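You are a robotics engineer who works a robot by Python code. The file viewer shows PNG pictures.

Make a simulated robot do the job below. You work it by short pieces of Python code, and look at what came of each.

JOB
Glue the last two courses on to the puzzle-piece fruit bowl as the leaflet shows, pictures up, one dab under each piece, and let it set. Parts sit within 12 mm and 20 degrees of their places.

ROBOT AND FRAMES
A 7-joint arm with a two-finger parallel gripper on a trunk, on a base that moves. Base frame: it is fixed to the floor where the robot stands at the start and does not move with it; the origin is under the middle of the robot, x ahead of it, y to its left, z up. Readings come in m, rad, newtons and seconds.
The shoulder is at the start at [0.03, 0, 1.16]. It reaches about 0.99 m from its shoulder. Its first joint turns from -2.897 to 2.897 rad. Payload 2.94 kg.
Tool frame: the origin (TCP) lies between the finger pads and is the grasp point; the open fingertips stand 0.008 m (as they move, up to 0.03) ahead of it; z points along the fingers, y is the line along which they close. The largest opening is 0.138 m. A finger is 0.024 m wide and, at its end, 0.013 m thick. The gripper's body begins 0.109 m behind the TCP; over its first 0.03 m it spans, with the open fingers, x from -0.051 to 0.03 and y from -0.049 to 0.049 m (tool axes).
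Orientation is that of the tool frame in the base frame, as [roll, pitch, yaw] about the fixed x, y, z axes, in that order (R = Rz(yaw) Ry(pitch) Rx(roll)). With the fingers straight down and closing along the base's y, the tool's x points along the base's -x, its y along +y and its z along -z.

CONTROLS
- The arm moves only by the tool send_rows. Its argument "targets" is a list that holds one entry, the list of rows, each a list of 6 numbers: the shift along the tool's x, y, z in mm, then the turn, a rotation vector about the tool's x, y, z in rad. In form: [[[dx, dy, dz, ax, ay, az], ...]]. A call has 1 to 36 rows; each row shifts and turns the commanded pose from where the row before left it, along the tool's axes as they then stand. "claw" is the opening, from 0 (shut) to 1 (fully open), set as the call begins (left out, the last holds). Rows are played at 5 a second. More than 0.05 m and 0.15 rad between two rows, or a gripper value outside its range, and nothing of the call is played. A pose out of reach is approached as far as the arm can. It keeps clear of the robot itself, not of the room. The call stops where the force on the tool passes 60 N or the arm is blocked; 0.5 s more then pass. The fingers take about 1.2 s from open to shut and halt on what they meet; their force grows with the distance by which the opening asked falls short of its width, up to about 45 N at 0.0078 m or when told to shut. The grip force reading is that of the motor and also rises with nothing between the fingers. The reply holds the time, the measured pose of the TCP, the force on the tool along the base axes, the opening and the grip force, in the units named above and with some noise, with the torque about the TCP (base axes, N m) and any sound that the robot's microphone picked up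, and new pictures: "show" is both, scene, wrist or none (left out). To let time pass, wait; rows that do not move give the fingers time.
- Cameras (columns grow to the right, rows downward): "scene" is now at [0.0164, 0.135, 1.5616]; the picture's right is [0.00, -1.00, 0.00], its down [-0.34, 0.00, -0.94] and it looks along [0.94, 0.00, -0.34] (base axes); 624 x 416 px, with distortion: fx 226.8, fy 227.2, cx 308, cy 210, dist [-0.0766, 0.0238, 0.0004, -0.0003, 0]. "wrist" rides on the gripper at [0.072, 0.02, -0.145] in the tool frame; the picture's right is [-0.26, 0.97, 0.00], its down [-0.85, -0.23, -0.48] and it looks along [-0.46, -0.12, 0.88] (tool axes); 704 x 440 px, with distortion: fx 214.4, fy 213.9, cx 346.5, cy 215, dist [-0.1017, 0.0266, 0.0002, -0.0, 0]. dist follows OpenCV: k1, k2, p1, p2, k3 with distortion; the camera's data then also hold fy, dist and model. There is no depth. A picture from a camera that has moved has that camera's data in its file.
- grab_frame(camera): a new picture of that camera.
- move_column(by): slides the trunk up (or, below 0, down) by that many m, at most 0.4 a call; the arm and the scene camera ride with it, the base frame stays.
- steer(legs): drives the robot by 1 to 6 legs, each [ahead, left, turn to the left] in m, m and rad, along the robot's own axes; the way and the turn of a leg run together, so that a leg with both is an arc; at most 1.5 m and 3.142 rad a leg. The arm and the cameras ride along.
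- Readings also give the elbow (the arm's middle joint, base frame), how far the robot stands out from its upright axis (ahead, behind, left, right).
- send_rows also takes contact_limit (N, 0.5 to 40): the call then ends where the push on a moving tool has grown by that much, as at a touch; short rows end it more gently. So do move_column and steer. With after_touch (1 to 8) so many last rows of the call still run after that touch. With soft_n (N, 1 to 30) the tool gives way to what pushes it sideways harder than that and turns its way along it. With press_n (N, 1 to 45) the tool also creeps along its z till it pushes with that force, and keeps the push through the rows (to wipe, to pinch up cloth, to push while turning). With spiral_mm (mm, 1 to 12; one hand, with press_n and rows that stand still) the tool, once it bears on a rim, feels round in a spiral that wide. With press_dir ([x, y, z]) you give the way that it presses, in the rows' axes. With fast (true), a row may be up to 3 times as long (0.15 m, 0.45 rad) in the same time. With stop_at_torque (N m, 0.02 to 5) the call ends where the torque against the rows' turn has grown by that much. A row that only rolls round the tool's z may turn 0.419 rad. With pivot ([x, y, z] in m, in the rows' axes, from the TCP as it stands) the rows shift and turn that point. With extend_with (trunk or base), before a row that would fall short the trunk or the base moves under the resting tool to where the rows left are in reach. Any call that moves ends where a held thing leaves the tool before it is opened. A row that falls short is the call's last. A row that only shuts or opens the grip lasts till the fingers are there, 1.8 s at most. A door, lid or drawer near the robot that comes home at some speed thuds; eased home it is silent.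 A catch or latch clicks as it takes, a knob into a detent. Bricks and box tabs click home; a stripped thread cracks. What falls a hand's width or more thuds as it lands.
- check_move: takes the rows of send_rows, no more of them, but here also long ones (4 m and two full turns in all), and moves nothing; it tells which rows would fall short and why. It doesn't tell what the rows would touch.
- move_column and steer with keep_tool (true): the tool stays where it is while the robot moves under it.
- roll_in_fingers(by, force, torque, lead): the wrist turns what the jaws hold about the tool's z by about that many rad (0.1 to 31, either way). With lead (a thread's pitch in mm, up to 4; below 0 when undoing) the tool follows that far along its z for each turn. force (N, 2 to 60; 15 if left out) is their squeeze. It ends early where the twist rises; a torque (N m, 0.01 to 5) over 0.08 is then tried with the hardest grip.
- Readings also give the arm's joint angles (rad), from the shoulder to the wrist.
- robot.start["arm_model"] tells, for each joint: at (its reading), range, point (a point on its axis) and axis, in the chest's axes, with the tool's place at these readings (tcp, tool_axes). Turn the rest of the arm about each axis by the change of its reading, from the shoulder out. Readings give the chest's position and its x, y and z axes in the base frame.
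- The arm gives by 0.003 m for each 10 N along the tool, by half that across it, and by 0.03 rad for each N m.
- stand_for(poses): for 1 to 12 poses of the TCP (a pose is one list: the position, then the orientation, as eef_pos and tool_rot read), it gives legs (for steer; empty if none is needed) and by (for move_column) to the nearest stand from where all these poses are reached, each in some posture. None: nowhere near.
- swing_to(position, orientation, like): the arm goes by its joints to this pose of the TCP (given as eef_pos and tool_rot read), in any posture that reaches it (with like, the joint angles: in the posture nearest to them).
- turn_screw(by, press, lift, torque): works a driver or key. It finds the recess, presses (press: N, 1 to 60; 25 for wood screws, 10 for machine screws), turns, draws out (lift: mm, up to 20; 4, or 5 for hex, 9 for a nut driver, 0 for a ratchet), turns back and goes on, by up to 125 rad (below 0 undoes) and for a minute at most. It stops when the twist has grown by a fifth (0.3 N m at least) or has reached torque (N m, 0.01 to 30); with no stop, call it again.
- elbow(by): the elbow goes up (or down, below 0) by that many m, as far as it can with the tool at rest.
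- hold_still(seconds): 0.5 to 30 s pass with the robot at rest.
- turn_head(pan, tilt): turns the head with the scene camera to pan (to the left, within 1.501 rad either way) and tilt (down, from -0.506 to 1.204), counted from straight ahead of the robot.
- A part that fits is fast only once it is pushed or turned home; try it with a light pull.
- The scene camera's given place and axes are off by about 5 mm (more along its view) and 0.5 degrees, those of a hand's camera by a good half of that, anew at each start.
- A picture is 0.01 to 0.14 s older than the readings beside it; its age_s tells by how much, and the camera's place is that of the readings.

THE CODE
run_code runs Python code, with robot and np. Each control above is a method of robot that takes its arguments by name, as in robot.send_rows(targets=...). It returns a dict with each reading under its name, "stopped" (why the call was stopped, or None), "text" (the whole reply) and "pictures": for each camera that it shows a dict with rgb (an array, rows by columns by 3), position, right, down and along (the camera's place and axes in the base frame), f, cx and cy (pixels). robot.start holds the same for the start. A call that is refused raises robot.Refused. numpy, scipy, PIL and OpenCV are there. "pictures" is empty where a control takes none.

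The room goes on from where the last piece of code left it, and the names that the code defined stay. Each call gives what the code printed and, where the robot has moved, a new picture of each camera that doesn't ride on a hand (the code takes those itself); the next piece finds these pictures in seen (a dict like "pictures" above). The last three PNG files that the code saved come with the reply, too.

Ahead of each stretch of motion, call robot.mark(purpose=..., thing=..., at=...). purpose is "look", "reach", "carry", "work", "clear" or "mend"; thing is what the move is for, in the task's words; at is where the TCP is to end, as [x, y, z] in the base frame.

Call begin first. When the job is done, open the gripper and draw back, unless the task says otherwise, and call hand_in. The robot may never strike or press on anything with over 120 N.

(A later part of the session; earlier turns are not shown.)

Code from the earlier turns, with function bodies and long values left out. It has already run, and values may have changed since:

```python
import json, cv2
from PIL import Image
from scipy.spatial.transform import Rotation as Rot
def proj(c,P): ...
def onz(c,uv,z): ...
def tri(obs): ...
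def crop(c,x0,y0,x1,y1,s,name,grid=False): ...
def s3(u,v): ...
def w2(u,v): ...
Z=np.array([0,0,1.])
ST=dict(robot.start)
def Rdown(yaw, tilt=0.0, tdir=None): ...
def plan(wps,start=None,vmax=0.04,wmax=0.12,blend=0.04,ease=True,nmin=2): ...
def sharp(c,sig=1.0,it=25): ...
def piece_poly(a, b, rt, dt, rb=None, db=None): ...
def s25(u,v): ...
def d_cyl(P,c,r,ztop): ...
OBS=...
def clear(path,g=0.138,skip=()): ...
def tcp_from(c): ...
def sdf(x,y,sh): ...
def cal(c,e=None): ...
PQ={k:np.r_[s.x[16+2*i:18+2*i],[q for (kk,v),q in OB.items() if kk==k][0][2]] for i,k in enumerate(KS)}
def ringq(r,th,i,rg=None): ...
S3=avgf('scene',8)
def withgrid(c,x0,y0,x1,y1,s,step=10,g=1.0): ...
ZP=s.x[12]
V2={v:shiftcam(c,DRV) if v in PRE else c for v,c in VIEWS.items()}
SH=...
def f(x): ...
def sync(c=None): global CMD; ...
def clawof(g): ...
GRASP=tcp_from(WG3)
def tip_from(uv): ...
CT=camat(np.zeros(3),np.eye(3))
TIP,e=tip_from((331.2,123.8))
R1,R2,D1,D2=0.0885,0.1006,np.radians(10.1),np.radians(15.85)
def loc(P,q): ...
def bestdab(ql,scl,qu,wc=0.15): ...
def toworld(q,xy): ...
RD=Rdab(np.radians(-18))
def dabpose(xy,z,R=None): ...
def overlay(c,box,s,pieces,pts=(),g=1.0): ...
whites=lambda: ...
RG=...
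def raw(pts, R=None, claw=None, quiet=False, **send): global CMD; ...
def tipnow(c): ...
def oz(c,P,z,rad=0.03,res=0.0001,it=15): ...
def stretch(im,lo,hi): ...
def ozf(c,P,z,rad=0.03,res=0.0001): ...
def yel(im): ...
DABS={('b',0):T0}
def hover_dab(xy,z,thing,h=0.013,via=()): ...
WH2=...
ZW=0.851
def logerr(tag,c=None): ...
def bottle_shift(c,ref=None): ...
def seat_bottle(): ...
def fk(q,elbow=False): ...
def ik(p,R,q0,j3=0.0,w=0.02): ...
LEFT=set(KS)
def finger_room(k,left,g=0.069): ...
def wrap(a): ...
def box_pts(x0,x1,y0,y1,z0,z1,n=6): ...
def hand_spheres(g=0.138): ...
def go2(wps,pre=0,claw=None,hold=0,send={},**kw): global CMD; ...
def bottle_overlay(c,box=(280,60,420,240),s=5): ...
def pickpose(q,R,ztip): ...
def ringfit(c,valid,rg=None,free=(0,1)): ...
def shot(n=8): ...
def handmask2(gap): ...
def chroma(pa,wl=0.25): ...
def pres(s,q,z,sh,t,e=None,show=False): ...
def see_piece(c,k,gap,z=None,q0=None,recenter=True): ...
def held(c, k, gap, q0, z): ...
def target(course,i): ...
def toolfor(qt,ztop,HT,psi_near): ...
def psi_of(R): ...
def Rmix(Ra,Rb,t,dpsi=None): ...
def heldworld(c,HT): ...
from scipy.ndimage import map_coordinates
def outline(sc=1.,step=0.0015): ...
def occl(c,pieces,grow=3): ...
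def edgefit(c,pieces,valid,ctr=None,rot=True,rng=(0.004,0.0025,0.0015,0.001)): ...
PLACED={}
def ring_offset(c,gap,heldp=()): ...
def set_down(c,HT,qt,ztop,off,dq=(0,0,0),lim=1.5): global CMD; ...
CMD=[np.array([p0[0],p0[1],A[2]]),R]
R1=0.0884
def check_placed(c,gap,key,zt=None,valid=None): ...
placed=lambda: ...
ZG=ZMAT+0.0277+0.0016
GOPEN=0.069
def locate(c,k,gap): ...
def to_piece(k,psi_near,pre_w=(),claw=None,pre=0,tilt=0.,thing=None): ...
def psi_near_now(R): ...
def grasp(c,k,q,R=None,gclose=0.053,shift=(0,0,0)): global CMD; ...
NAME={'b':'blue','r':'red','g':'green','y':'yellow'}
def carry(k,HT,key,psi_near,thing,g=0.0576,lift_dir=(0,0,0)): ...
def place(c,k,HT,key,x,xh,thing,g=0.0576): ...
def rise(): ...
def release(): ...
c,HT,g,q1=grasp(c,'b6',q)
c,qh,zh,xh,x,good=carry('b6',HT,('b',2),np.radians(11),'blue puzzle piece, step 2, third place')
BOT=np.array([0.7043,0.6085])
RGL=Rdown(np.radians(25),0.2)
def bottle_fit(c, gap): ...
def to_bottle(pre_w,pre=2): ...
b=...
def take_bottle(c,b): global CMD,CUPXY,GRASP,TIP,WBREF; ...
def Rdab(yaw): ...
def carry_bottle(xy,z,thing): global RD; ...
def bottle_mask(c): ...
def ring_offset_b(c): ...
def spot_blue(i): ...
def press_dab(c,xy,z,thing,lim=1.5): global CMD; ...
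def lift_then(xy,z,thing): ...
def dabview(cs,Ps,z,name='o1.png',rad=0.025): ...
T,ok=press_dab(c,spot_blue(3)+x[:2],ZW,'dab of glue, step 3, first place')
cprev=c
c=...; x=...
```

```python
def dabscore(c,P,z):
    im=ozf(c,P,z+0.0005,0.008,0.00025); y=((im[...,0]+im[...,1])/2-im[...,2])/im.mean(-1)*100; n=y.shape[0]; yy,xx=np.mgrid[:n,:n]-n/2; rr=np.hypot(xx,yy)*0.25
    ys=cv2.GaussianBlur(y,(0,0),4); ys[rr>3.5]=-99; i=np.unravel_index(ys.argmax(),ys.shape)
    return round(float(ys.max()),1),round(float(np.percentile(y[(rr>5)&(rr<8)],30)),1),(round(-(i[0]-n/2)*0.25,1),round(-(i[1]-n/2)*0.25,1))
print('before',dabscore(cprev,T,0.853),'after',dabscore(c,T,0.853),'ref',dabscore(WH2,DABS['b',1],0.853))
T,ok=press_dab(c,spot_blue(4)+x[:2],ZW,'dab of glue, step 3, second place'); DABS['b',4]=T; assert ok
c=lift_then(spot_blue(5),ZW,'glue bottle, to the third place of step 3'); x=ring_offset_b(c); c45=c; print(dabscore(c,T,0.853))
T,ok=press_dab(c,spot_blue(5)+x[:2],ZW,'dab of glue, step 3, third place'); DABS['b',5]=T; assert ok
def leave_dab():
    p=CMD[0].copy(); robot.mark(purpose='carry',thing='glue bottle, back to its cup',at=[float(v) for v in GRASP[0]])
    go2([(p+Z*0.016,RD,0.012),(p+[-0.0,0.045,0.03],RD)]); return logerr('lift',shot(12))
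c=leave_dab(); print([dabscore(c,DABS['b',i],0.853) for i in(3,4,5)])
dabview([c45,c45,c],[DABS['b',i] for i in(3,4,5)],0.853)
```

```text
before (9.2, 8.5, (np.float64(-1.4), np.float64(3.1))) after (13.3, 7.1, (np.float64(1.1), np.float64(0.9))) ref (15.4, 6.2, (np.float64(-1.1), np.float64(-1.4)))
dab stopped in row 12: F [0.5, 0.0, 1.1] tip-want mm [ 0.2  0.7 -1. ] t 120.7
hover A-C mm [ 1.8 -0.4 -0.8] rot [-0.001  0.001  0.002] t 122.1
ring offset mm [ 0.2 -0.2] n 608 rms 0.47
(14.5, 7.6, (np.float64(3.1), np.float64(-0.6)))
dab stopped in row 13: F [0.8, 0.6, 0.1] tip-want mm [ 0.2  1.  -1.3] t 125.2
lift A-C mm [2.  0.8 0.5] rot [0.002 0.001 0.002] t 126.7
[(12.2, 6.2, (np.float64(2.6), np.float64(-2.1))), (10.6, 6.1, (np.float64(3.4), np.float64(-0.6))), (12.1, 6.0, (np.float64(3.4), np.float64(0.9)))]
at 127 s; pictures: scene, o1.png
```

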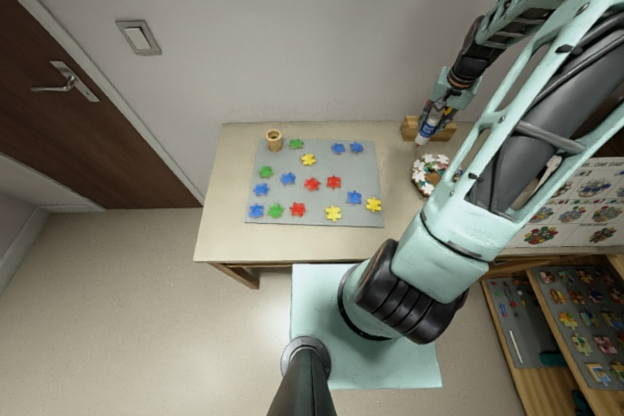

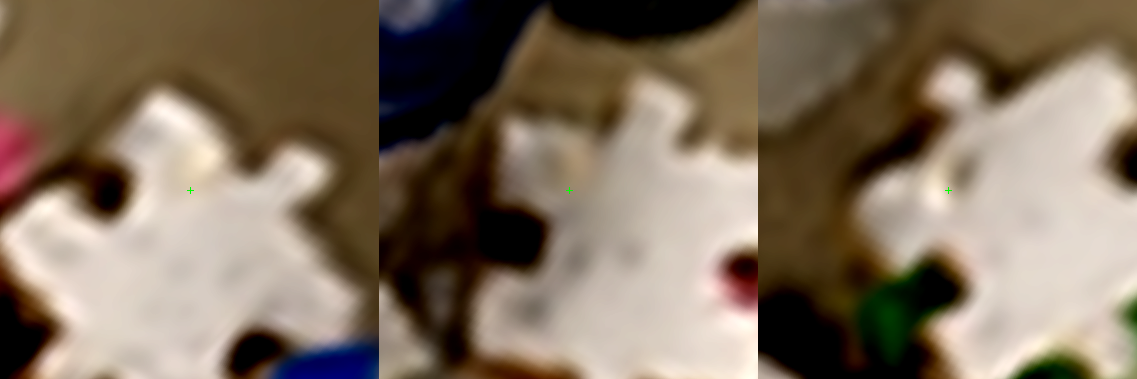

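```python
def cup_fit(c,valid):
    cc=cal(c); x=CUPXY.copy(); a=np.linspace(0,2*np.pi,64,endpoint=False); N=np.c_[np.cos(a),np.sin(a)]
    for rg in(0.003,0.002,0.0015):
        t=np.linspace(-0.008,0.008,65); Q=x+N[:,None,:]*(0.0298+t)[None,:,None]; uv=proj(cc,np.c_[Q.reshape(-1,2),np.full(Q.size//2,0.872)]).reshape(64,-1,2)
        pr=map_coordinates(c['f32'][...,0],[uv[...,1],uv[...,0]],order=1,mode='nearest'); g=pr[:,:-4]-pr[:,4:]; tt=t[2:-2]; j=(g*np.exp(-0.5*(tt/rg)**2)).argmax(1); d=tt[j]
        w=np.clip(g[np.arange(64),j]/10,0,1)*valid[uv[:,32,1].round().astype(int).clip(0,439),uv[:,32,0].round().astype(int).clip(0,703)]; J=np.c_[N,np.ones(64)]; dx=np.zeros(3)
        for _ in range(5): w2_=w/(1+((d-J@dx)/0.0008)**2); dx=np.linalg.solve(J.T@(J*w2_[:,None])+np.diag([1e-3,1e-3,5]),J.T@(d*w2_))
        x=x+dx[:2]
    return x,round(29.8+dx[2]*1e3,1),int((w>0.3).sum())
def return_bottle():
    p0,R0_=CMD; g=GRASP[0]; po=g+Z*0.066; d=(po-p0)*[1,1,0]; L=np.linalg.norm(d); u=d/L
    w=[(np.r_[(p0+u*0.08)[:2],g[2]+0.088],R0_),(np.r_[(po-u*0.05)[:2],g[2]+0.088],Rmix(R0_,GRASP[1],0.95)),(po+Z*0.012,GRASP[1]),(po,GRASP[1],0.02)]
    robot.mark(purpose='carry',thing='glue bottle, back to its cup',at=[float(v) for v in g])
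    go2(w); c=logerr('over cup',shot()); sh=bottle_shift(c,WBREF); x,r_,n=cup_fit(c,bottle_mask(c)); print('shift px',sh,'cup-BOT',((x-BOT)*1e3).round(1),r_,n,'tip-BOT',((tipnow(c)[:2]-BOT)*1e3).round(1),ST['joint angles'])
    return c,x,sh
c,xc,sh=return_bottle()
t=np.linspace(0,2*np.pi,16,endpoint=False)
Image.fromarray(overlay(sharp(c,0.9,10),(280,90,410,250),5,[],np.r_[np.c_[xc[0]+0.0298*np.cos(t),xc[1]+0.0298*np.sin(t),0.872+0*t],[tipnow(c)]])).save('o1.png')
```

```text
over cup A-C mm [ 0.2  0.9 -2.4] rot [ 0.006 -0.004 -0.001] t 130.4
shift px [-0.128  -0.1675] cup-BOT [1.1 0.4] 29.6 41 tip-BOT [0.5 2.6] [-0.244, 0.738, 0.328, 1.4, -0.363, 0.864, 0.51]
at 130 s; pictures: scene, o1.png
```

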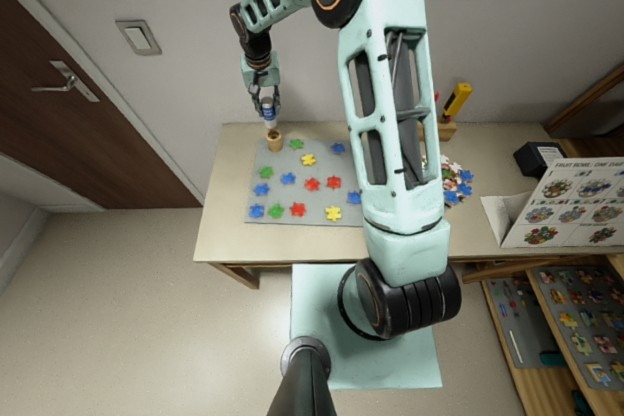

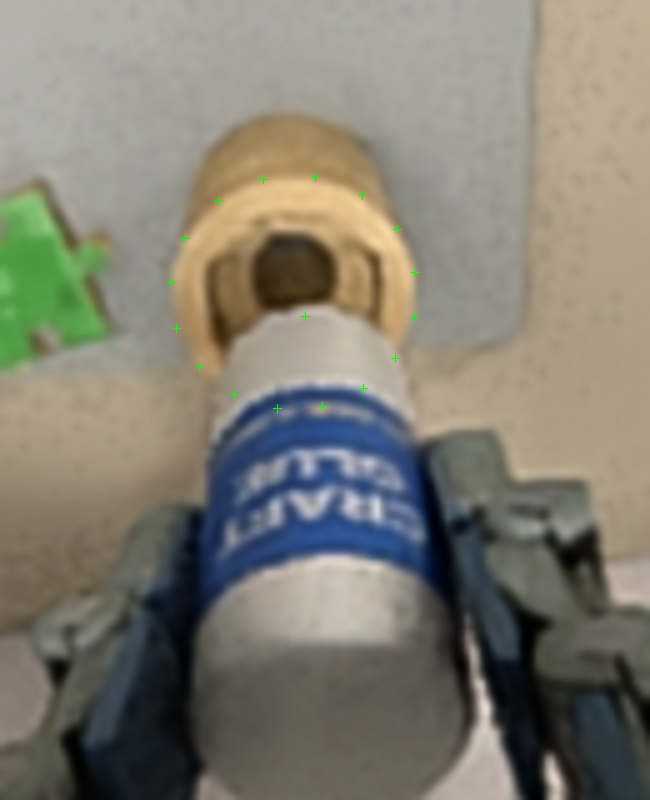

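```python
def seat_bottle(c,xc,fw=0.001):
    global CMD
    p0=CMD[0].copy(); R=CMD[1]; e=tcp_from(c)[0]-p0; T=tipnow(c); d=np.r_[xc-(T[:2]+fw*np.array([0.906,0.423]))+0.3*e[:2],0]
    g=np.r_[(p0+d)[:2],GRASP[0][2]]; n=int(np.ceil((p0[2]-g[2]-0.005)/0.005))
    pts=[np.r_[(p0+d*min(1,(k+1)/2))[:2],p0[2]+(g[2]+0.005-p0[2])*(k+1)/n] for k in range(n)]+[g+Z*h for h in(0.003,0.0015,0,-0.001,-0.002,-0.003,-0.004)]
    robot.mark(purpose='carry',thing='glue bottle, into its cup',at=[float(v) for v in g])
    r=raw(pts,contact_limit=3,quiet=True); c=shot(2); A=tcp_from(c)[0]
    if r['stopped']: CMD=[np.array([g[0],g[1],A[2]]),R]
    print('seat',(r['stopped'] or 'no stop')[:18],'of',len(pts),'corr',(d[:2]*1e3).round(1),'A-grasp',((A-GRASP[0])*1e3).round(1),'F',r['ft_force'],'t',r['time_s']); return abs(A[2]-GRASP[0][2])<0.0035
def off_bottle():
    p0,R=CMD; p1=p0-R[:,2]*0.072+Z*0.004; robot.mark(purpose='clear',thing='glue bottle',at=[float(v) for v in p1])
    return [(p0-R[:,2]*0.05,R,0.03),(p1,R)]
def to_piece(k,psi_near,pre_w=(),claw=None,pre=0,R=None,shift=(0,0,0),gap=None,via=None):
    q=PQ[k]; gap=GOPEN if gap is None else gap
    if R is None: psi=psi_near+wrap(2*(q[2]+np.pi/2-psi_near))/2; R=Rdown(psi)
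    else: psi=psi_near+wrap(psi_of(R)-psi_near)
    pG_=np.array([q[0],q[1],ZG])+shift; pH=pG_+Z*0.024
    w=list(pre_w); ps,Rs=(w[-1][0],w[-1][1]) if w else CMD
    d=(pH-ps)*[1,1,0]; L=np.linalg.norm(d); u=d/L; dpsi=psi-psi_near_now(Rs)
    if via is not None: w+=[(np.array(p),Rmix(Rs,R,t,dpsi)) for p,t in via]
    elif ps[2]>0.97: w+=[(ps+u*min(L,0.09),Rmix(Rs,R,0.35,dpsi)),(pH+Z*0.05-u*0.01,Rmix(Rs,R,0.95,dpsi))]
    else: a=max(0.,L-0.07); w+=[(np.r_[(ps+u*a)[:2],0.915],Rmix(Rs,R,0.9*a/L+0.05,dpsi))]
    w+=[(pH+Z*0.012,R),(pH,R,0.02)]
    pth=plan(w); cl=clear(pth[4:] if ps[2]>0.97 else pth,gap); print('clear',cl,'room',finger_room(k,LEFT),'psi',round(np.degrees(psi)))
    assert min(cl.values())>0.008,cl
    if pre_w: # let go and draw back under the 'clear' mark; the rest of the same flowing path is the reach
        pass
    robot.mark(purpose='reach',thing=NAME[k[0]]+' puzzle piece',at=[float(v) for v in pG_])
    r=go2(w,claw=claw,pre=pre); c=logerr('hover '+k,shot()); q,good=locate(c,k,gap); print(good,r['joint angles']); return c,q,good
def show_mat(c,k,q,s=3): Image.fromarray(overlay(c,(190,20,510,280),s,[(PQ[o],ZP,1) for o in LEFT if o!=k and np.linalg.norm(PQ[o][:2]-q[:2])<0.2]+[(q,ZP,1)])).save('o1.png')
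ok=seat_bottle(c,xc)
if ok:
    c,q,good=to_piece('b3',np.radians(30),pre_w=off_bottle(),pre=2,claw=clawof(GOPEN)); show_mat(c,'b3',q)
```

```text
seat stopped in row 13: of 20 corr [-0.2 -2.3] A-grasp [ 1.9 -2.3 12.6] F [0.5, 0.5, -2.1] t 133.5
at 134 s; pictures: scene
```

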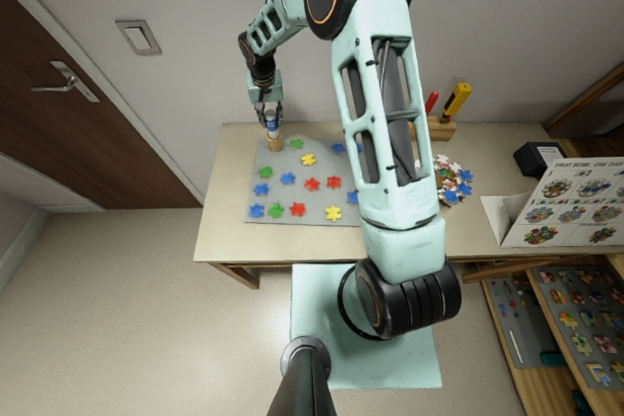

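```python
c=shot(16); print(ST['text']); print(bottle_shift(c,WBREF),tcp_from(c)[0]-GRASP[0],cup_fit(c,bottle_mask(c)),BOT)
a=withgrid(sharp(WBREF,0.9,15),290,110,400,270,6,step=20); b=withgrid(sharp(c,0.9,15),290,110,400,270,6,step=20)
Image.fromarray(np.hstack([a,b])).save('o1.png')
```

```text
time_s: 133.5
eef_pos: [0.7062, 0.6062, 0.9421]
tool_rot: [3.137, 0.201, -2.707]
ft_force: [0.5, 0.5, -2.1]
moment: [-0.05, 0.03, -0.01]
finger_gap: 0.0395
grip_force: 6.1
joint angles: [-0.257, 0.805, 0.295, 1.433, -0.384, 0.763, 0.527]
elbow: [0.4574, 0.3553, 1.3868]
joints allow a turn about the tool's z of: [3.316, -3.84]
trunk travel left (down, up): [-0.382, 0.072]
robot x, y, heading: [0.1905, 0.1994, 0.259]
stands out: [0.634, 0.283, 0.308, 0.283]
chest position: [0.1878, 0.1987, 1.1614]
chest axes: [[0.9663, 0.2572, -0.0004], [-0.2572, 0.9663, -0.0002], [0.0004, 0.0003, 1.0]]
head pan, tilt: [0.0, 1.098]
stopped in row 13: the force on the tool changed by as much as was asked; the commanded pose now lies on the row's line, as far along as the tool got
[0.5158 0.1443] [ 0.0019 -0.0023  0.0126] (array([0.7047, 0.6082]), np.float64(29.4), 39) [0.7043 0.6085]
at 134 s; pictures: o1.png
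```

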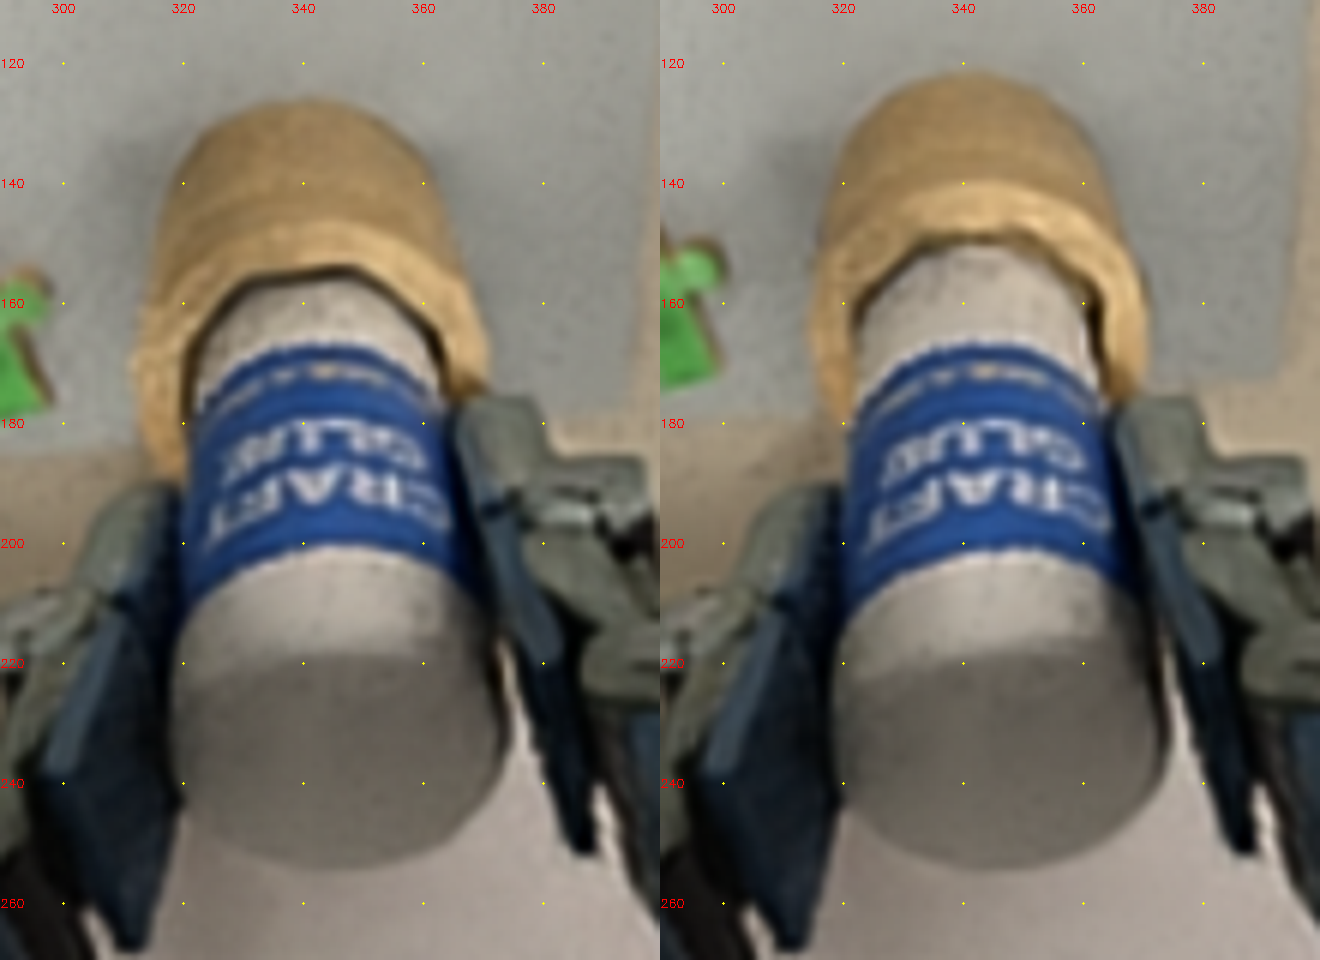

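```python
def seat_bottle(c,k=0.8):
    global CMD
    p0=CMD[0].copy(); R=CMD[1]; A=tcp_from(c)[0]; d=np.r_[(GRASP[0]-A)[:2]*k,0]
    g=np.r_[(p0+d)[:2],GRASP[0][2]]; n=max(2,int(np.ceil((p0[2]-g[2]-0.005)/0.005)))
    pts=[np.r_[(p0+d)[:2],p0[2]+(g[2]+0.005-p0[2])*j/n] for j in range(0 if n<4 else 1,n+1)]+[g+Z*h for h in(0.003,0.0015,0,-0.001,-0.002,-0.003,-0.004)]
    robot.mark(purpose='carry',thing='glue bottle, into its cup',at=[float(v) for v in g])
    r=raw(pts,contact_limit=3,quiet=True); c=shot(2); A=tcp_from(c)[0]
    if r['stopped']: CMD=[np.array([g[0],g[1],A[2]]),R]
    print('seat',(r['stopped'] or 'no stop')[:18],'of',len(pts),'corr',(d[:2]*1e3).round(1),'A-grasp',((A-GRASP[0])*1e3).round(1),'F',r['ft_force'],'t',r['time_s']); return abs(A[2]-GRASP[0][2])<0.0035
ok=seat_bottle(c,0.9)
if ok:
    c,q,good=to_piece('b3',np.radians(30),pre_w=off_bottle(),pre=2,claw=clawof(GOPEN)); show_mat(c,'b3',q)
```

```text
seat stopped in row 8:  of 10 corr [-1.8  2.1] A-grasp [-0.9  0.6 -0.1] F [-0.1, 0.0, 0.0] t 135.6
clear {'leaf': 0.639, 'wall': 0.189, 'tools': 0.491, 'glue': 0.029} room ('r2', np.float64(15.0)) psi 30
hover b3 A-C mm [ 0.2 -1.6  0.5] rot [ 0.006 -0.003 -0.002] t 139.2
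b3 seen-map [-1.8 -0.8  0.7] cost 2.07 frac 0.99 colour fill 1.00
   edge [-0.7 -0.2 -0.5] 119 0.82
True [-0.222, 0.717, 0.288, 1.902, -0.349, 0.565, 0.471]
at 139 s; pictures: scene, o1.png
```

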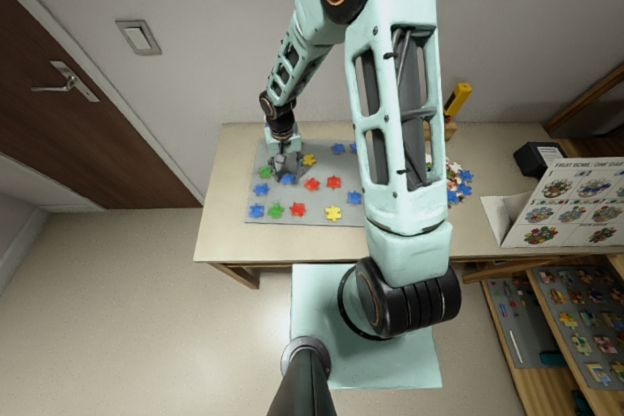

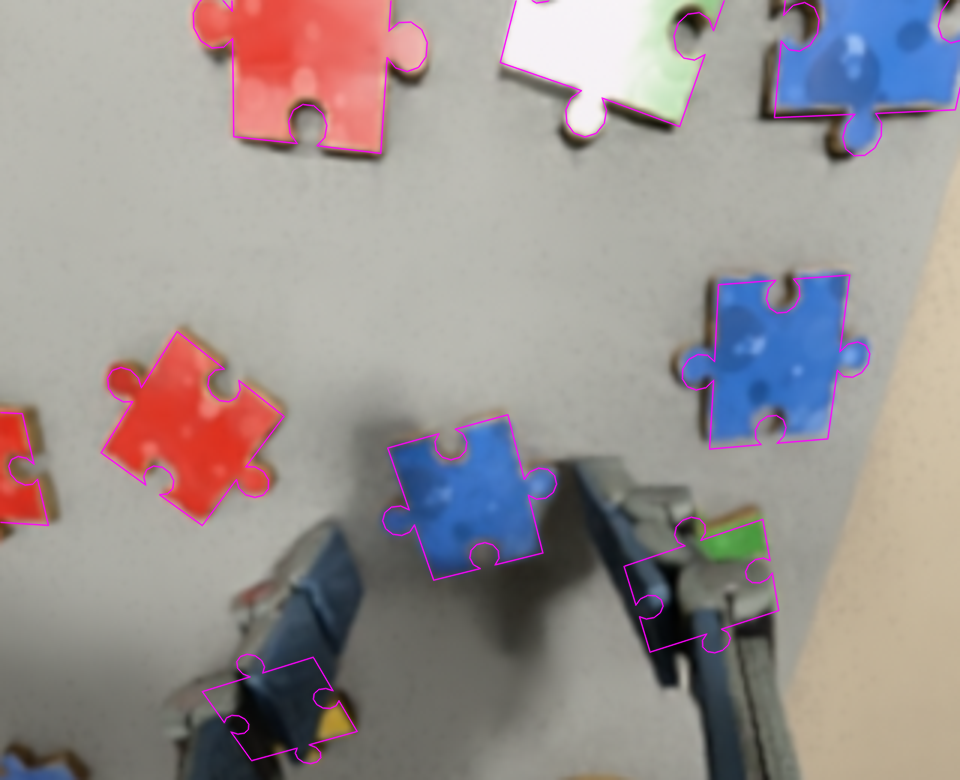

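```python
def pick_place(c,k,q,key,psi,thing,**kw):
    out=grasp(c,k,q,**kw); assert out is not None,'stopped high'
    c,HT,g,q1=out; globals().update(HT=HT)
    want=0.0576 if 'gclose' not in kw else 0.0475
    assert abs(g-want)<0.0015,g
    c,qh,zh,xh,x,good=carry(k,HT,key,np.radians(psi),thing,g=want); globals().update(LAST=(c,qh,zh,xh,x))
    vm=handmask2(want)&occl(c,[(qh,zh,1)])
    for kk in list(PLACED)[-2:]: check_placed(c,want,kk,valid=vm)
    Image.fromarray(overlay(c,(170,0,530,290),3,(whites() if key[0]=='b' else [])+placed()+[(qh+xh,zh,1)])).save('hover_%s%d.png'%key)
    assert good,'hover check'
    c2,ok=place(c,k,HT,key,x,xh,thing,g=want); assert ok,'place check'
    return c2
assert good
pick_place(c,'b3',q,('b',3),51,'blue puzzle piece, step 3, first place')
c,q,good=to_piece('b8',np.radians(-59),pre_w=rise(),pre=2,claw=clawof(GOPEN)); show_mat(c,'b8',q)
```

```text
down A-goal [ 0.   0.9 -0.1] None F [0.3, 0.2, 0.4]
closed A-goal [ 0.2  0.9 -0.1] gap 0.0578 grip 17.9 F [-1.0, 0.6, -1.4] t 142.0
   in hand [0.3 0.5 0.3] 108 0.7
   HT [ 0.3  0.3 21.2]
clear {'leaf': 0.063, 'wall': 0.224, 'tools': 0.094, 'glue': 0.091} 0.065 psi 51
hover A-C mm [-1.2  1.4 -1.9] rot [-0.004 -0.005  0.003] t 146.3
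gap 0.0578 joints [0.949, 0.976, 0.421, 1.283, -0.419, 0.963, -1.086]
   held [-0.4 -0.6 -0. ] 103 0.54
ring offset mm [-1.1  0.5] deg 0.16 n 376 rms 0.55
('b', 1) radial 0.6 tang -0.7 mm, turn 0.6 deg, n 119 rms 0.40
('b', 2) radial -0.9 tang -1.0 mm, turn 0.6 deg, n 119 rms 0.60
down stopped in row 16: corr [-0.1  0.3] 0.0 top z 0.8603 F [-0.3, -0.9, -0.4] t 150.0
ring offset mm [-1.3  0.4] deg 0.05 n 389 rms 0.51
('b', 3) radial 0.9 tang 1.8 turn 0.3 dz -0.7
clear {'leaf': 0.064, 'wall': 0.132, 'tools': 0.093, 'glue': 0.135} room ('b9', np.float64(32.0)) psi -59
hover b8 A-C mm [ 0.5 -0.1 -1.2] rot [-0.002 -0.002  0.005] t 155.1
b8 seen-map [-0.1 -0.3  0.7] cost 1.59 frac 1.00 colour fill 1.00
   edge [-0.7  0.3 -0.6] 118 0.72
True [-0.051, 0.874, -0.021, 1.517, 0.019, 0.747, 1.302]
at 155 s; pictures: scene, hover_b3.png, o1.png
```

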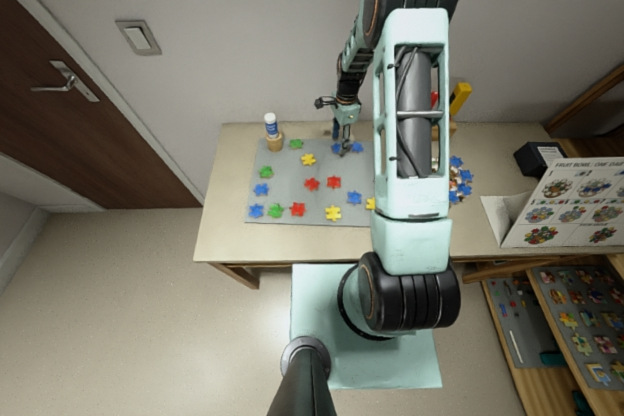

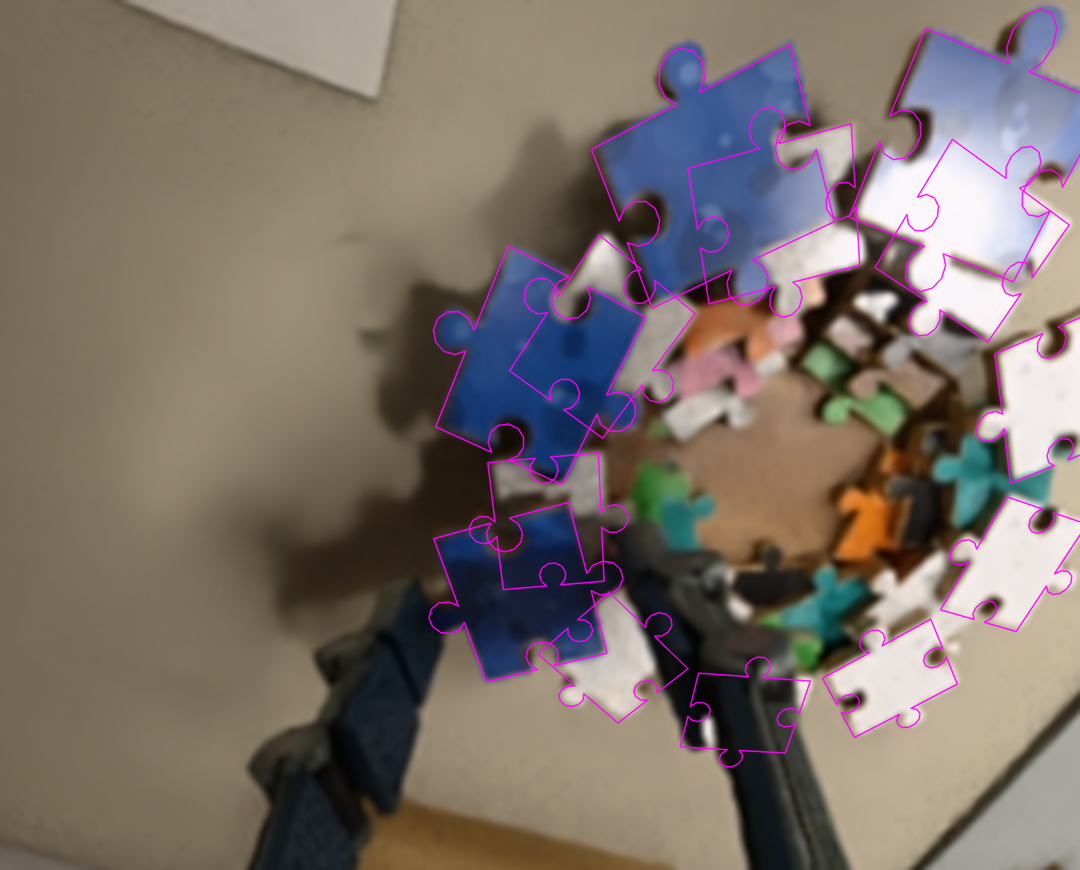

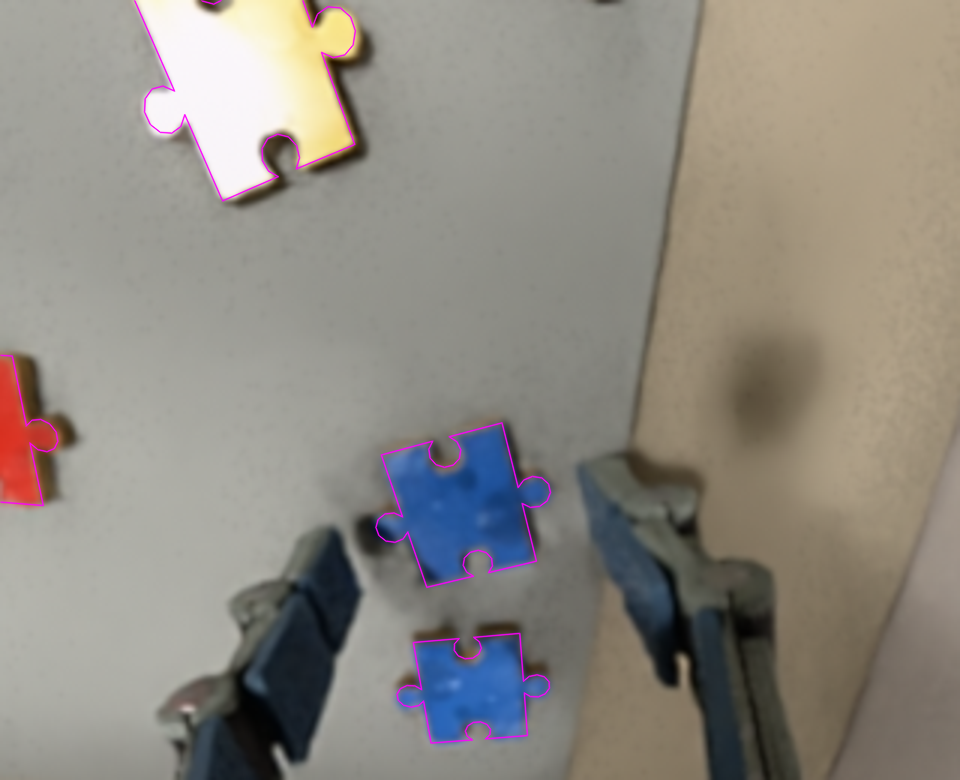

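```python
crop(S3,395,75,480,150,10,'o1.png')
rt=tri([(cal(V2['WM1']),w2(172,565)),(cal(V2['S0']),s3(959,767)),(cal(V2['S1']),s25(805,131)),(cal(S3),(434.5,93.5))]); print('red top',rt)
print('yellow top',tri([(cal(V2['S0']),s3(1013,742)),(cal(V2['S1']),s25(860,101)),(cal(S3),(464.5,86))]))
print('block corners',onz(cal(V2['WB']),[w2(815,499),w2(662,553)],0.807))
```

```text
red top (array([0.9264, 0.0813, 0.9923]), [0.0011, 0.0017, 0.0015, 0.0025])
yellow top (array([ 0.9524, -0.0037,  1.0221]), [0.0009, 0.0013, 0.0019])
block corners [[ 0.8738  0.1186  0.807 ]
 [ 0.9277 -0.0622  0.807 ]]
at 155 s; pictures: o1.png
```

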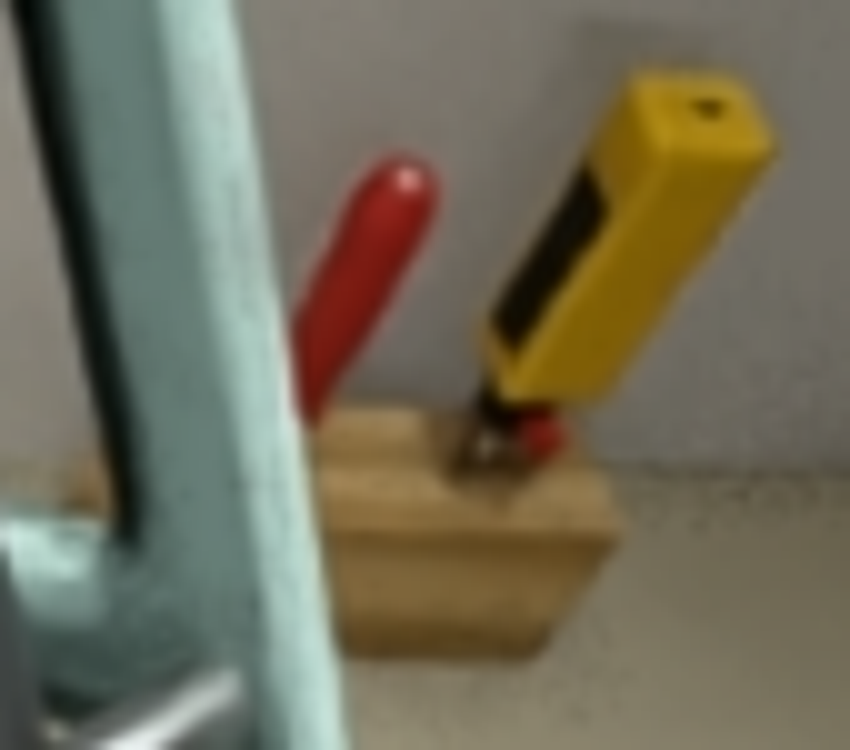

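```python
def d_block(P):
    a=np.array([0.8738,0.1186]); b=np.array([0.9277,-0.0622]); t=(b-a)/np.linalg.norm(b-a); n=np.array([-t[1],t[0]]); s=(P[:,:2]-a)@t; d=(P[:,:2]-a)@n
    return np.sqrt(np.maximum(np.maximum(-s,s-0.19),0)**2+np.maximum(-d,0)**2+np.maximum(P[:,2]-0.88,0)**2)
OBS['tools']=lambda P:np.minimum(np.minimum(d_cyl(P,(0.926,0.081),0.018,1.0),d_cyl(P,(0.952,-0.004),0.034,1.035)),d_block(P))
assert good
pick_place(c,'b8',q,('b',4),-89,'blue puzzle piece, step 3, second place')
c,q,good=to_piece('b9',np.radians(-68),pre_w=rise(),pre=2,claw=clawof(GOPEN)); show_mat(c,'b9',q,2)
```

```text
down A-goal [ 1.5  0.2 -0.2] None F [0.4, 0.3, 0.3]
closed A-goal [ 1.1  0.4 -0.5] gap 0.0576 grip 16.9 F [0.5, -0.2, -0.2] t 157.9
   in hand [0.1 0.7 0.1] 107 0.73
   HT [ 0.9  0.5 20.8]
clear {'leaf': 0.153, 'wall': 0.134, 'tools': 0.048, 'glue': 0.124} 0.153 psi -89
hover A-C mm [ 1.6 -0.7  0.2] rot [-0.002  0.002  0.003] t 160.9
gap 0.0576 joints [0.513, 0.934, -0.154, 1.288, 0.148, 0.93, 1.11]
   held [ 0.  -0.8  0.4] 110 0.64
ring offset mm [ 0.4 -0. ] deg 0.13 n 429 rms 0.55
('b', 2) radial -0.1 tang 0.7 mm, turn 1.2 deg, n 46 rms 0.69
('b', 3) radial 0.7 tang 2.8 mm, turn -0.6 deg, n 99 rms 0.61
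down stopped in row 11: corr [-0.5  1.2] -0.4 top z 0.8615 F [-0.2, -0.1, -0.1] t 163.6
ring offset mm [ 0.1 -0.4] deg 0.11 n 422 rms 0.47
('b', 4) radial 0.8 tang -0.1 turn -0.6 dz 0.5
clear {'leaf': 0.154, 'wall': 0.128, 'tools': 0.042, 'glue': 0.198} room ('r3', np.float64(91.8)) psi -68
hover b9 A-C mm [ 1.4 -0.9 -0.7] rot [ 0.001 -0.002  0.001] t 167.1
b9 seen-map [ 0.7 -0.2  0.8] cost 1.70 frac 1.00 colour fill 1.00
   edge [-0.3  0.  -0.7] 119 0.63
True [0.038, 0.894, -0.084, 1.482, 0.096, 0.768, 1.281]
at 167 s; pictures: scene, hover_b4.png, o1.png
```

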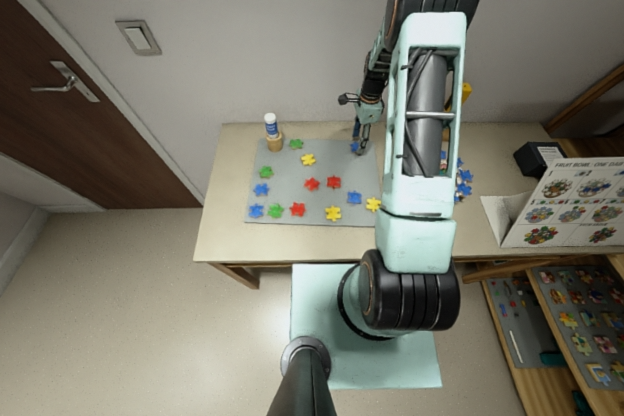

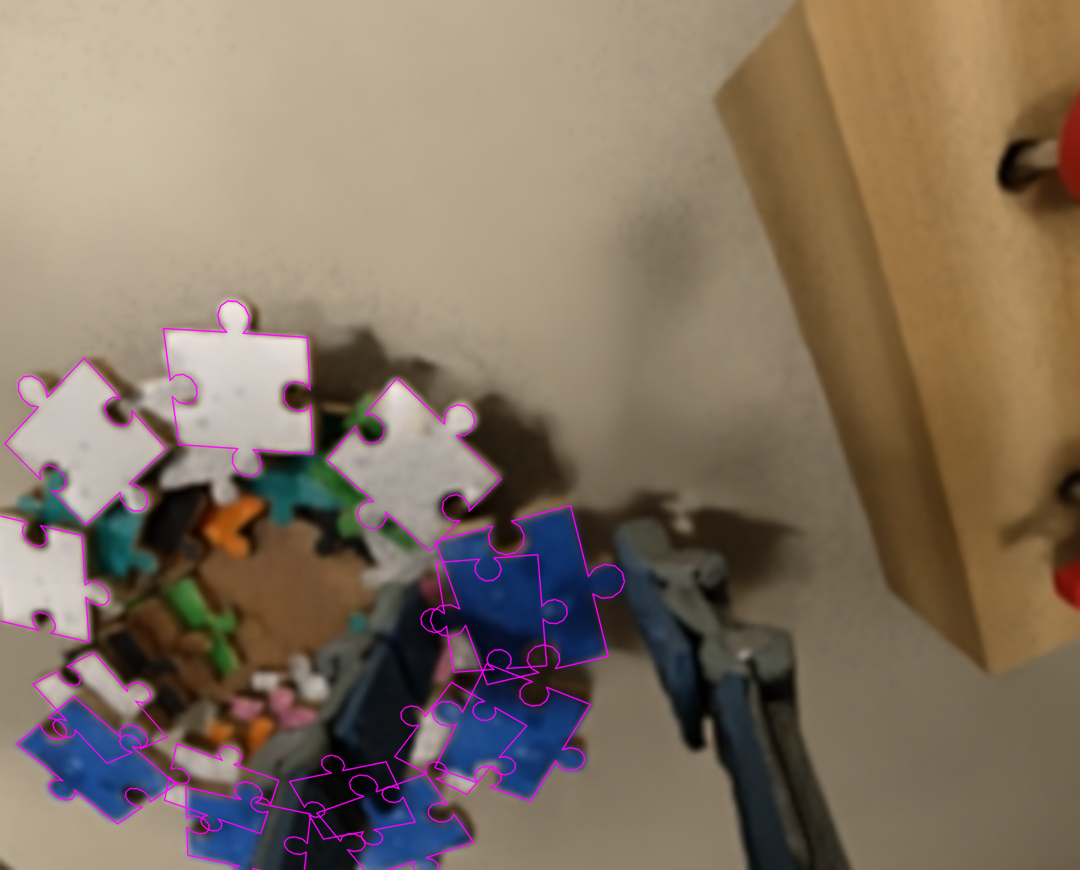

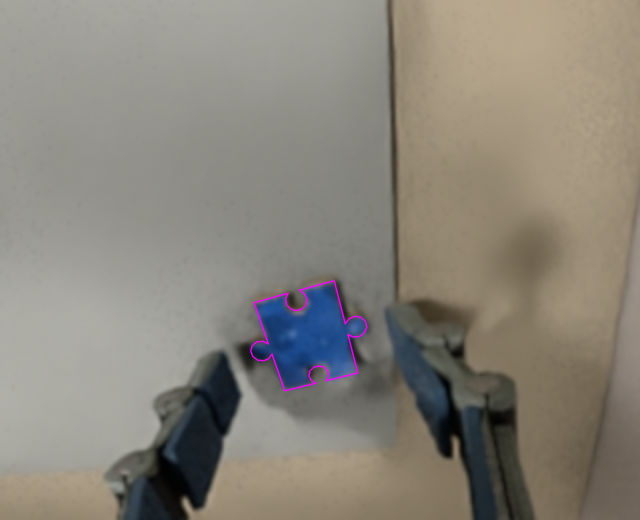

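```python
def gap_between(q1,q2):
    P=np.array([toworld(q1,p) for p in piece_poly(*SH)]); Q=np.array([toworld(q2,p) for p in piece_poly(*SH)])
    return min(sdf(*loc(P,q2),SH).min(),sdf(*loc(Q,q1),SH).min())
print('nominal gap',gap_between(ringq(R1,0,0),ringq(R1,0,1)),'top',gap_between(ringq(R2,0,0),ringq(R2,0,1)),[round(gap_between(PLACED['b',i]['q'],PLACED['b',i+1]['q'])*1e3,1) for i in range(4)], gap_between(PLACED['b',4]['q'],target('b',5)))
assert good
pick_place(c,'b9',q,('b',5),-49,'blue puzzle piece, step 3, third place')
c,b=to_bottle(rise()); Image.fromarray(bottle_overlay(c,(270,50,430,240),3)).save('o1.png')
```

```text
nominal gap 0.002804974307135872 top 0.0111502658042822 [np.float64(3.6), np.float64(2.6), np.float64(4.5), np.float64(1.9)] 0.0032745642041783225
down A-goal [0.7 1.  0. ] None F [0.6, 0.4, 0.3]
closed A-goal [0.7 1.  0. ] gap 0.0575 grip 17.7 F [-0.1, 0.1, 0.7] t 169.8
   in hand [ 0.7 -0.3 -0.1] 107 0.59
   HT [-1.3  0.5 21.3]
clear {'leaf': 0.196, 'wall': 0.134, 'tools': 0.061, 'glue': 0.191} 0.196 psi -48
hover A-C mm [ 0.7 -0.5 -0.9] rot [-0.006  0.001 -0.005] t 172.3
gap 0.0575 joints [0.511, 0.833, -0.016, 1.484, 0.007, 0.827, 0.583]
   held [ 0.3 -0.2 -0.2] 106 0.56
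ring offset mm [0.5 1. ] deg 0.03 n 353 rms 0.5
('b', 3) radial 0.0 tang 2.6 mm, turn 0.0 deg, n 54 rms 0.66
('b', 4) radial 0.0 tang 1.3 mm, turn -1.1 deg, n 99 rms 0.71
down stopped in row 12: corr [-0.2  1.6] 0.5 top z 0.8605 F [-0.5, -0.2, 0.8] t 175.2
ring offset mm [-0.9  1. ] deg 0.08 n 357 rms 0.48
('b', 5) radial 1.3 tang -0.7 turn 0.7 dz -0.5
clear {'leaf': 0.197, 'wall': 0.169, 'tools': 0.057, 'glue': 0.024}
pre-bottle A-C mm [ 2.1 -1.2  0.7] rot [-0.003 -0.002  0.001] t 180.0
[-0.264, 0.677, 0.291, 1.464, -0.325, 0.852, 0.49]
bottle top-BOT mm [-1.8  1.5] r 19.2 n 44
at 180 s; pictures: scene, hover_b5.png, o1.png
```

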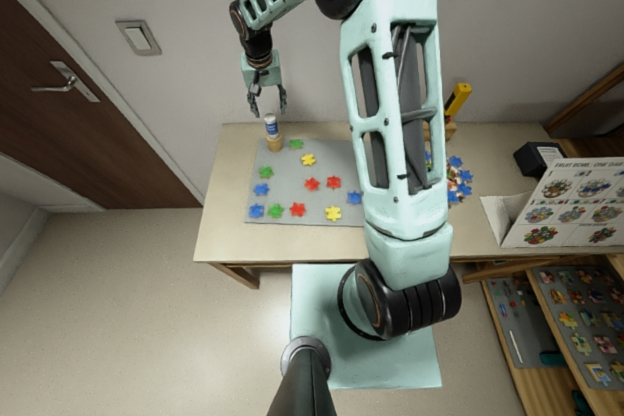

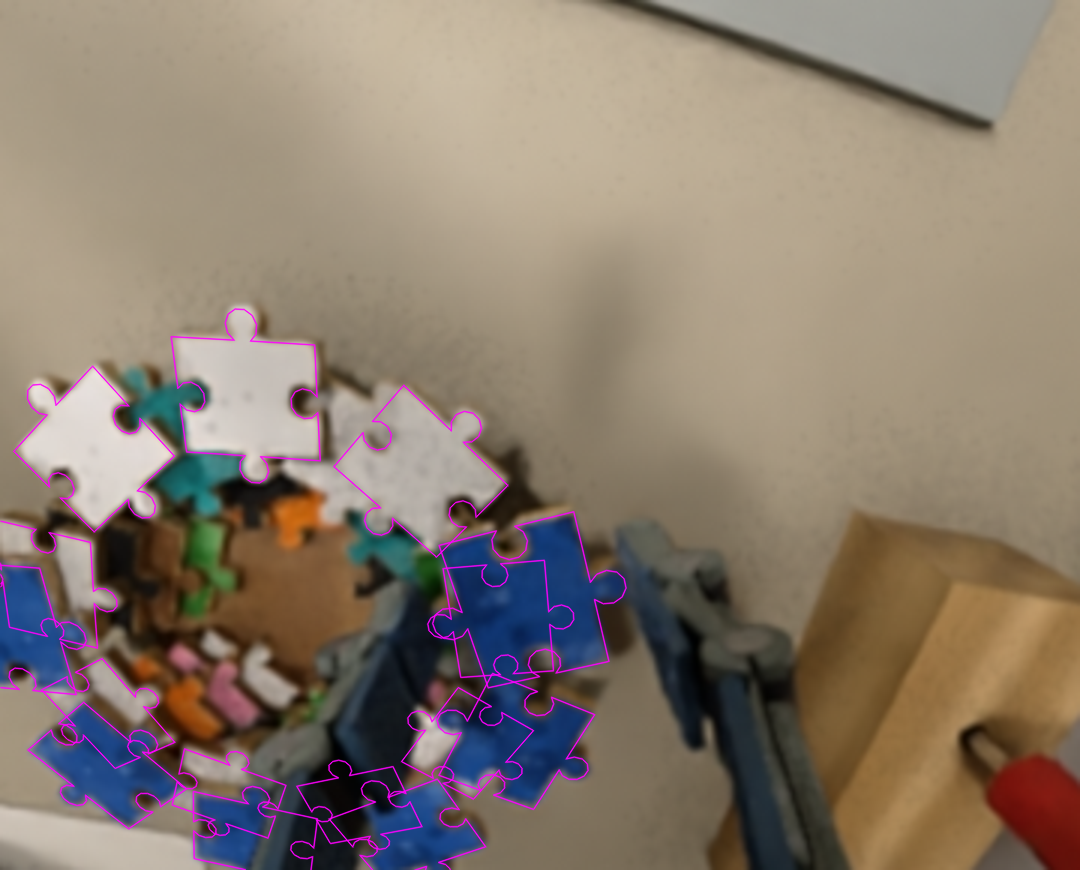

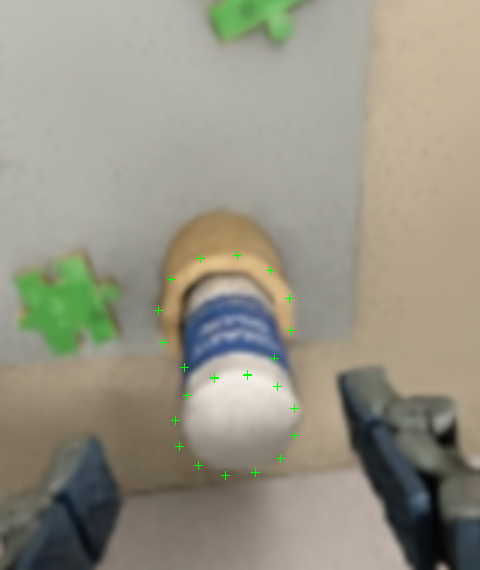

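```python
def take(c,b):
    global TIP
    assert np.linalg.norm(b-BOT)<0.004
    bb=np.array([0.7052,0.6097]); c=take_bottle(c,bb); TIP=GRASP[1].T@(np.r_[0.7058,0.6100,0.8185]-GRASP[0]); TIP[1]*=0.5; return c
def dab_step(course,idx,spotf,z,zs,step):
    nm=['first','second','third']; cs=[]
    c=carry_bottle(spotf(idx[0]),z,'glue bottle, to the first place of step %d'%step)
    for j,i in enumerate(idx):
        x=ring_offset_b(c) if course=='b' else blue_offset(c,bottle_mask(c))
        assert np.linalg.norm(x[:2])<0.004
        T,ok=press_dab(c,spotf(i)+x[:2],z,'dab of glue, step %d, %s place'%(step,nm[j])); DABS[course,i]=T; assert ok
        c=lift_then(spotf(idx[j+1]),z,'glue bottle, to the %s place of step %d'%(nm[j+1],step)) if j<2 else leave_dab()
        cs.append(c); print('   dab score',dabscore(c,T,zs))
    dabview(cs,[DABS[course,i] for i in idx],zs); return cs
take(c,b)
cs=dab_step('b',[6,7,8],spot_blue,ZW,0.853,4)
```

```text
A-goal [0.5 2.8 0.8]
gap 0.0396 grip 6.1 F [0.6, 0.0, 0.4] A-goal [ 2.9 -0.4  1.3]
TIP [0.0226 0.0022 0.1103]
clear {'leaf': 0.222, 'wall': 0.154, 'tools': 0.148}
hover A-C mm [ 1.7  1.6 -1.1] rot [-0.001  0.002  0.   ] t 186.8
gap 0.0396 shift px [0.3303 0.0493] [0.602, 0.476, 0.127, 1.887, -0.108, 0.585, 0.059]
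ring offset mm [-0.8  0.9] n 368 rms 0.57
dab stopped in row 16: F [-0.3, 0.6, 0.7] tip-want mm [ 0.7 -1.4 -1.4] t 190.5
hover A-C mm [1.8 0.4 1.6] rot [-0.001 -0.001  0.   ] t 191.8
   dab score (-6.3, -68.1, (np.float64(-1.9), np.float64(2.9)))
ring offset mm [-1.8  1.1] n 219 rms 0.59
dab stopped in row 10: F [0.2, 0.4, -0.5] tip-want mm [ 1.1  0.6 -2. ] t 194.3
hover A-C mm [ 1.9  1.7 -0.1] rot [-0.001  0.002  0.003] t 195.7
   dab score (6.2, 2.8, (np.float64(-3.4), np.float64(-0.9)))
ring offset mm [-1.   0.7] n 140 rms 0.56
dab stopped in row 15: F [0.5, -0.6, 0.8] tip-want mm [ 1.2 -0.6 -2.3] t 199.1
lift A-C mm [1.  0.5 0.4] rot [-0.004  0.002 -0.001] t 200.5
   dab score (15.0, 7.7, (np.float64(-2.6), np.float64(1.9)))
at 201 s; pictures: scene, o1.png
```

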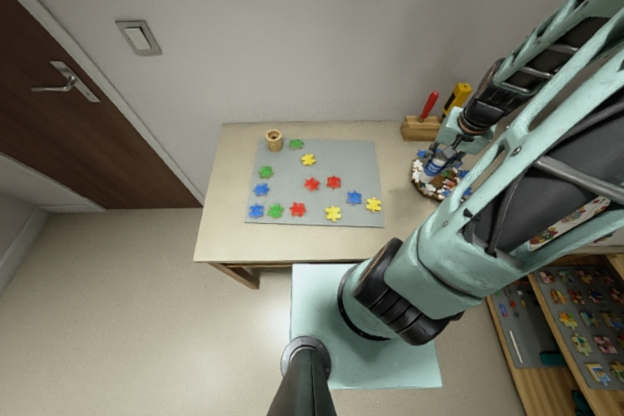

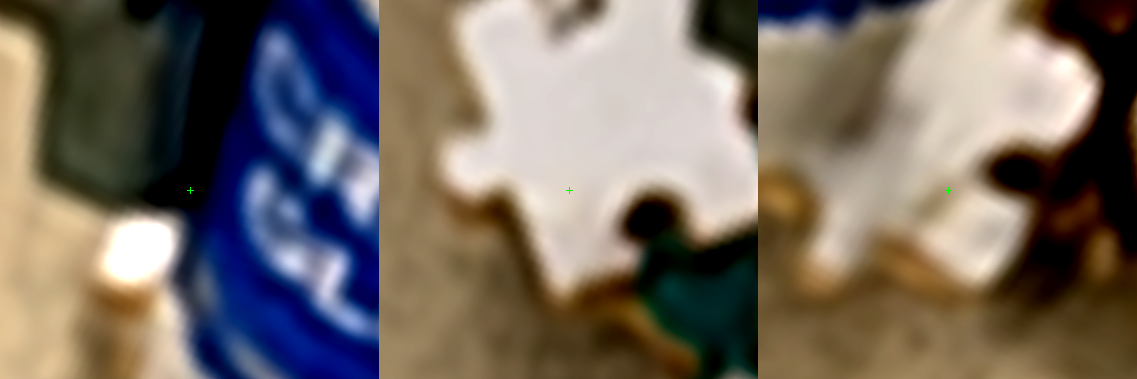

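```python
def ymap(c,P,z,rad=0.025):
    im=ozf(c,P,z,rad,rad/190); y=((im[...,0]+im[...,1])/2-im[...,2])/im.mean(-1).clip(20)*100; return np.repeat(stretch(y,0,18)[...,None],3,2)
rows=[]
for cc_ in cs[1:]:
    rows.append(np.hstack([stretch(oz(cc_,DABS['b',i],0.853,0.025,res=0.025/190,it=8),80,250) for i in(6,7,8)])); rows.append(np.hstack([ymap(cc_,DABS['b',i],0.853) for i in(6,7,8)]))
Image.fromarray(np.vstack(rows)).resize((850,1133)).save('o1.png')
```

```text
at 201 s; pictures: o1.png
```

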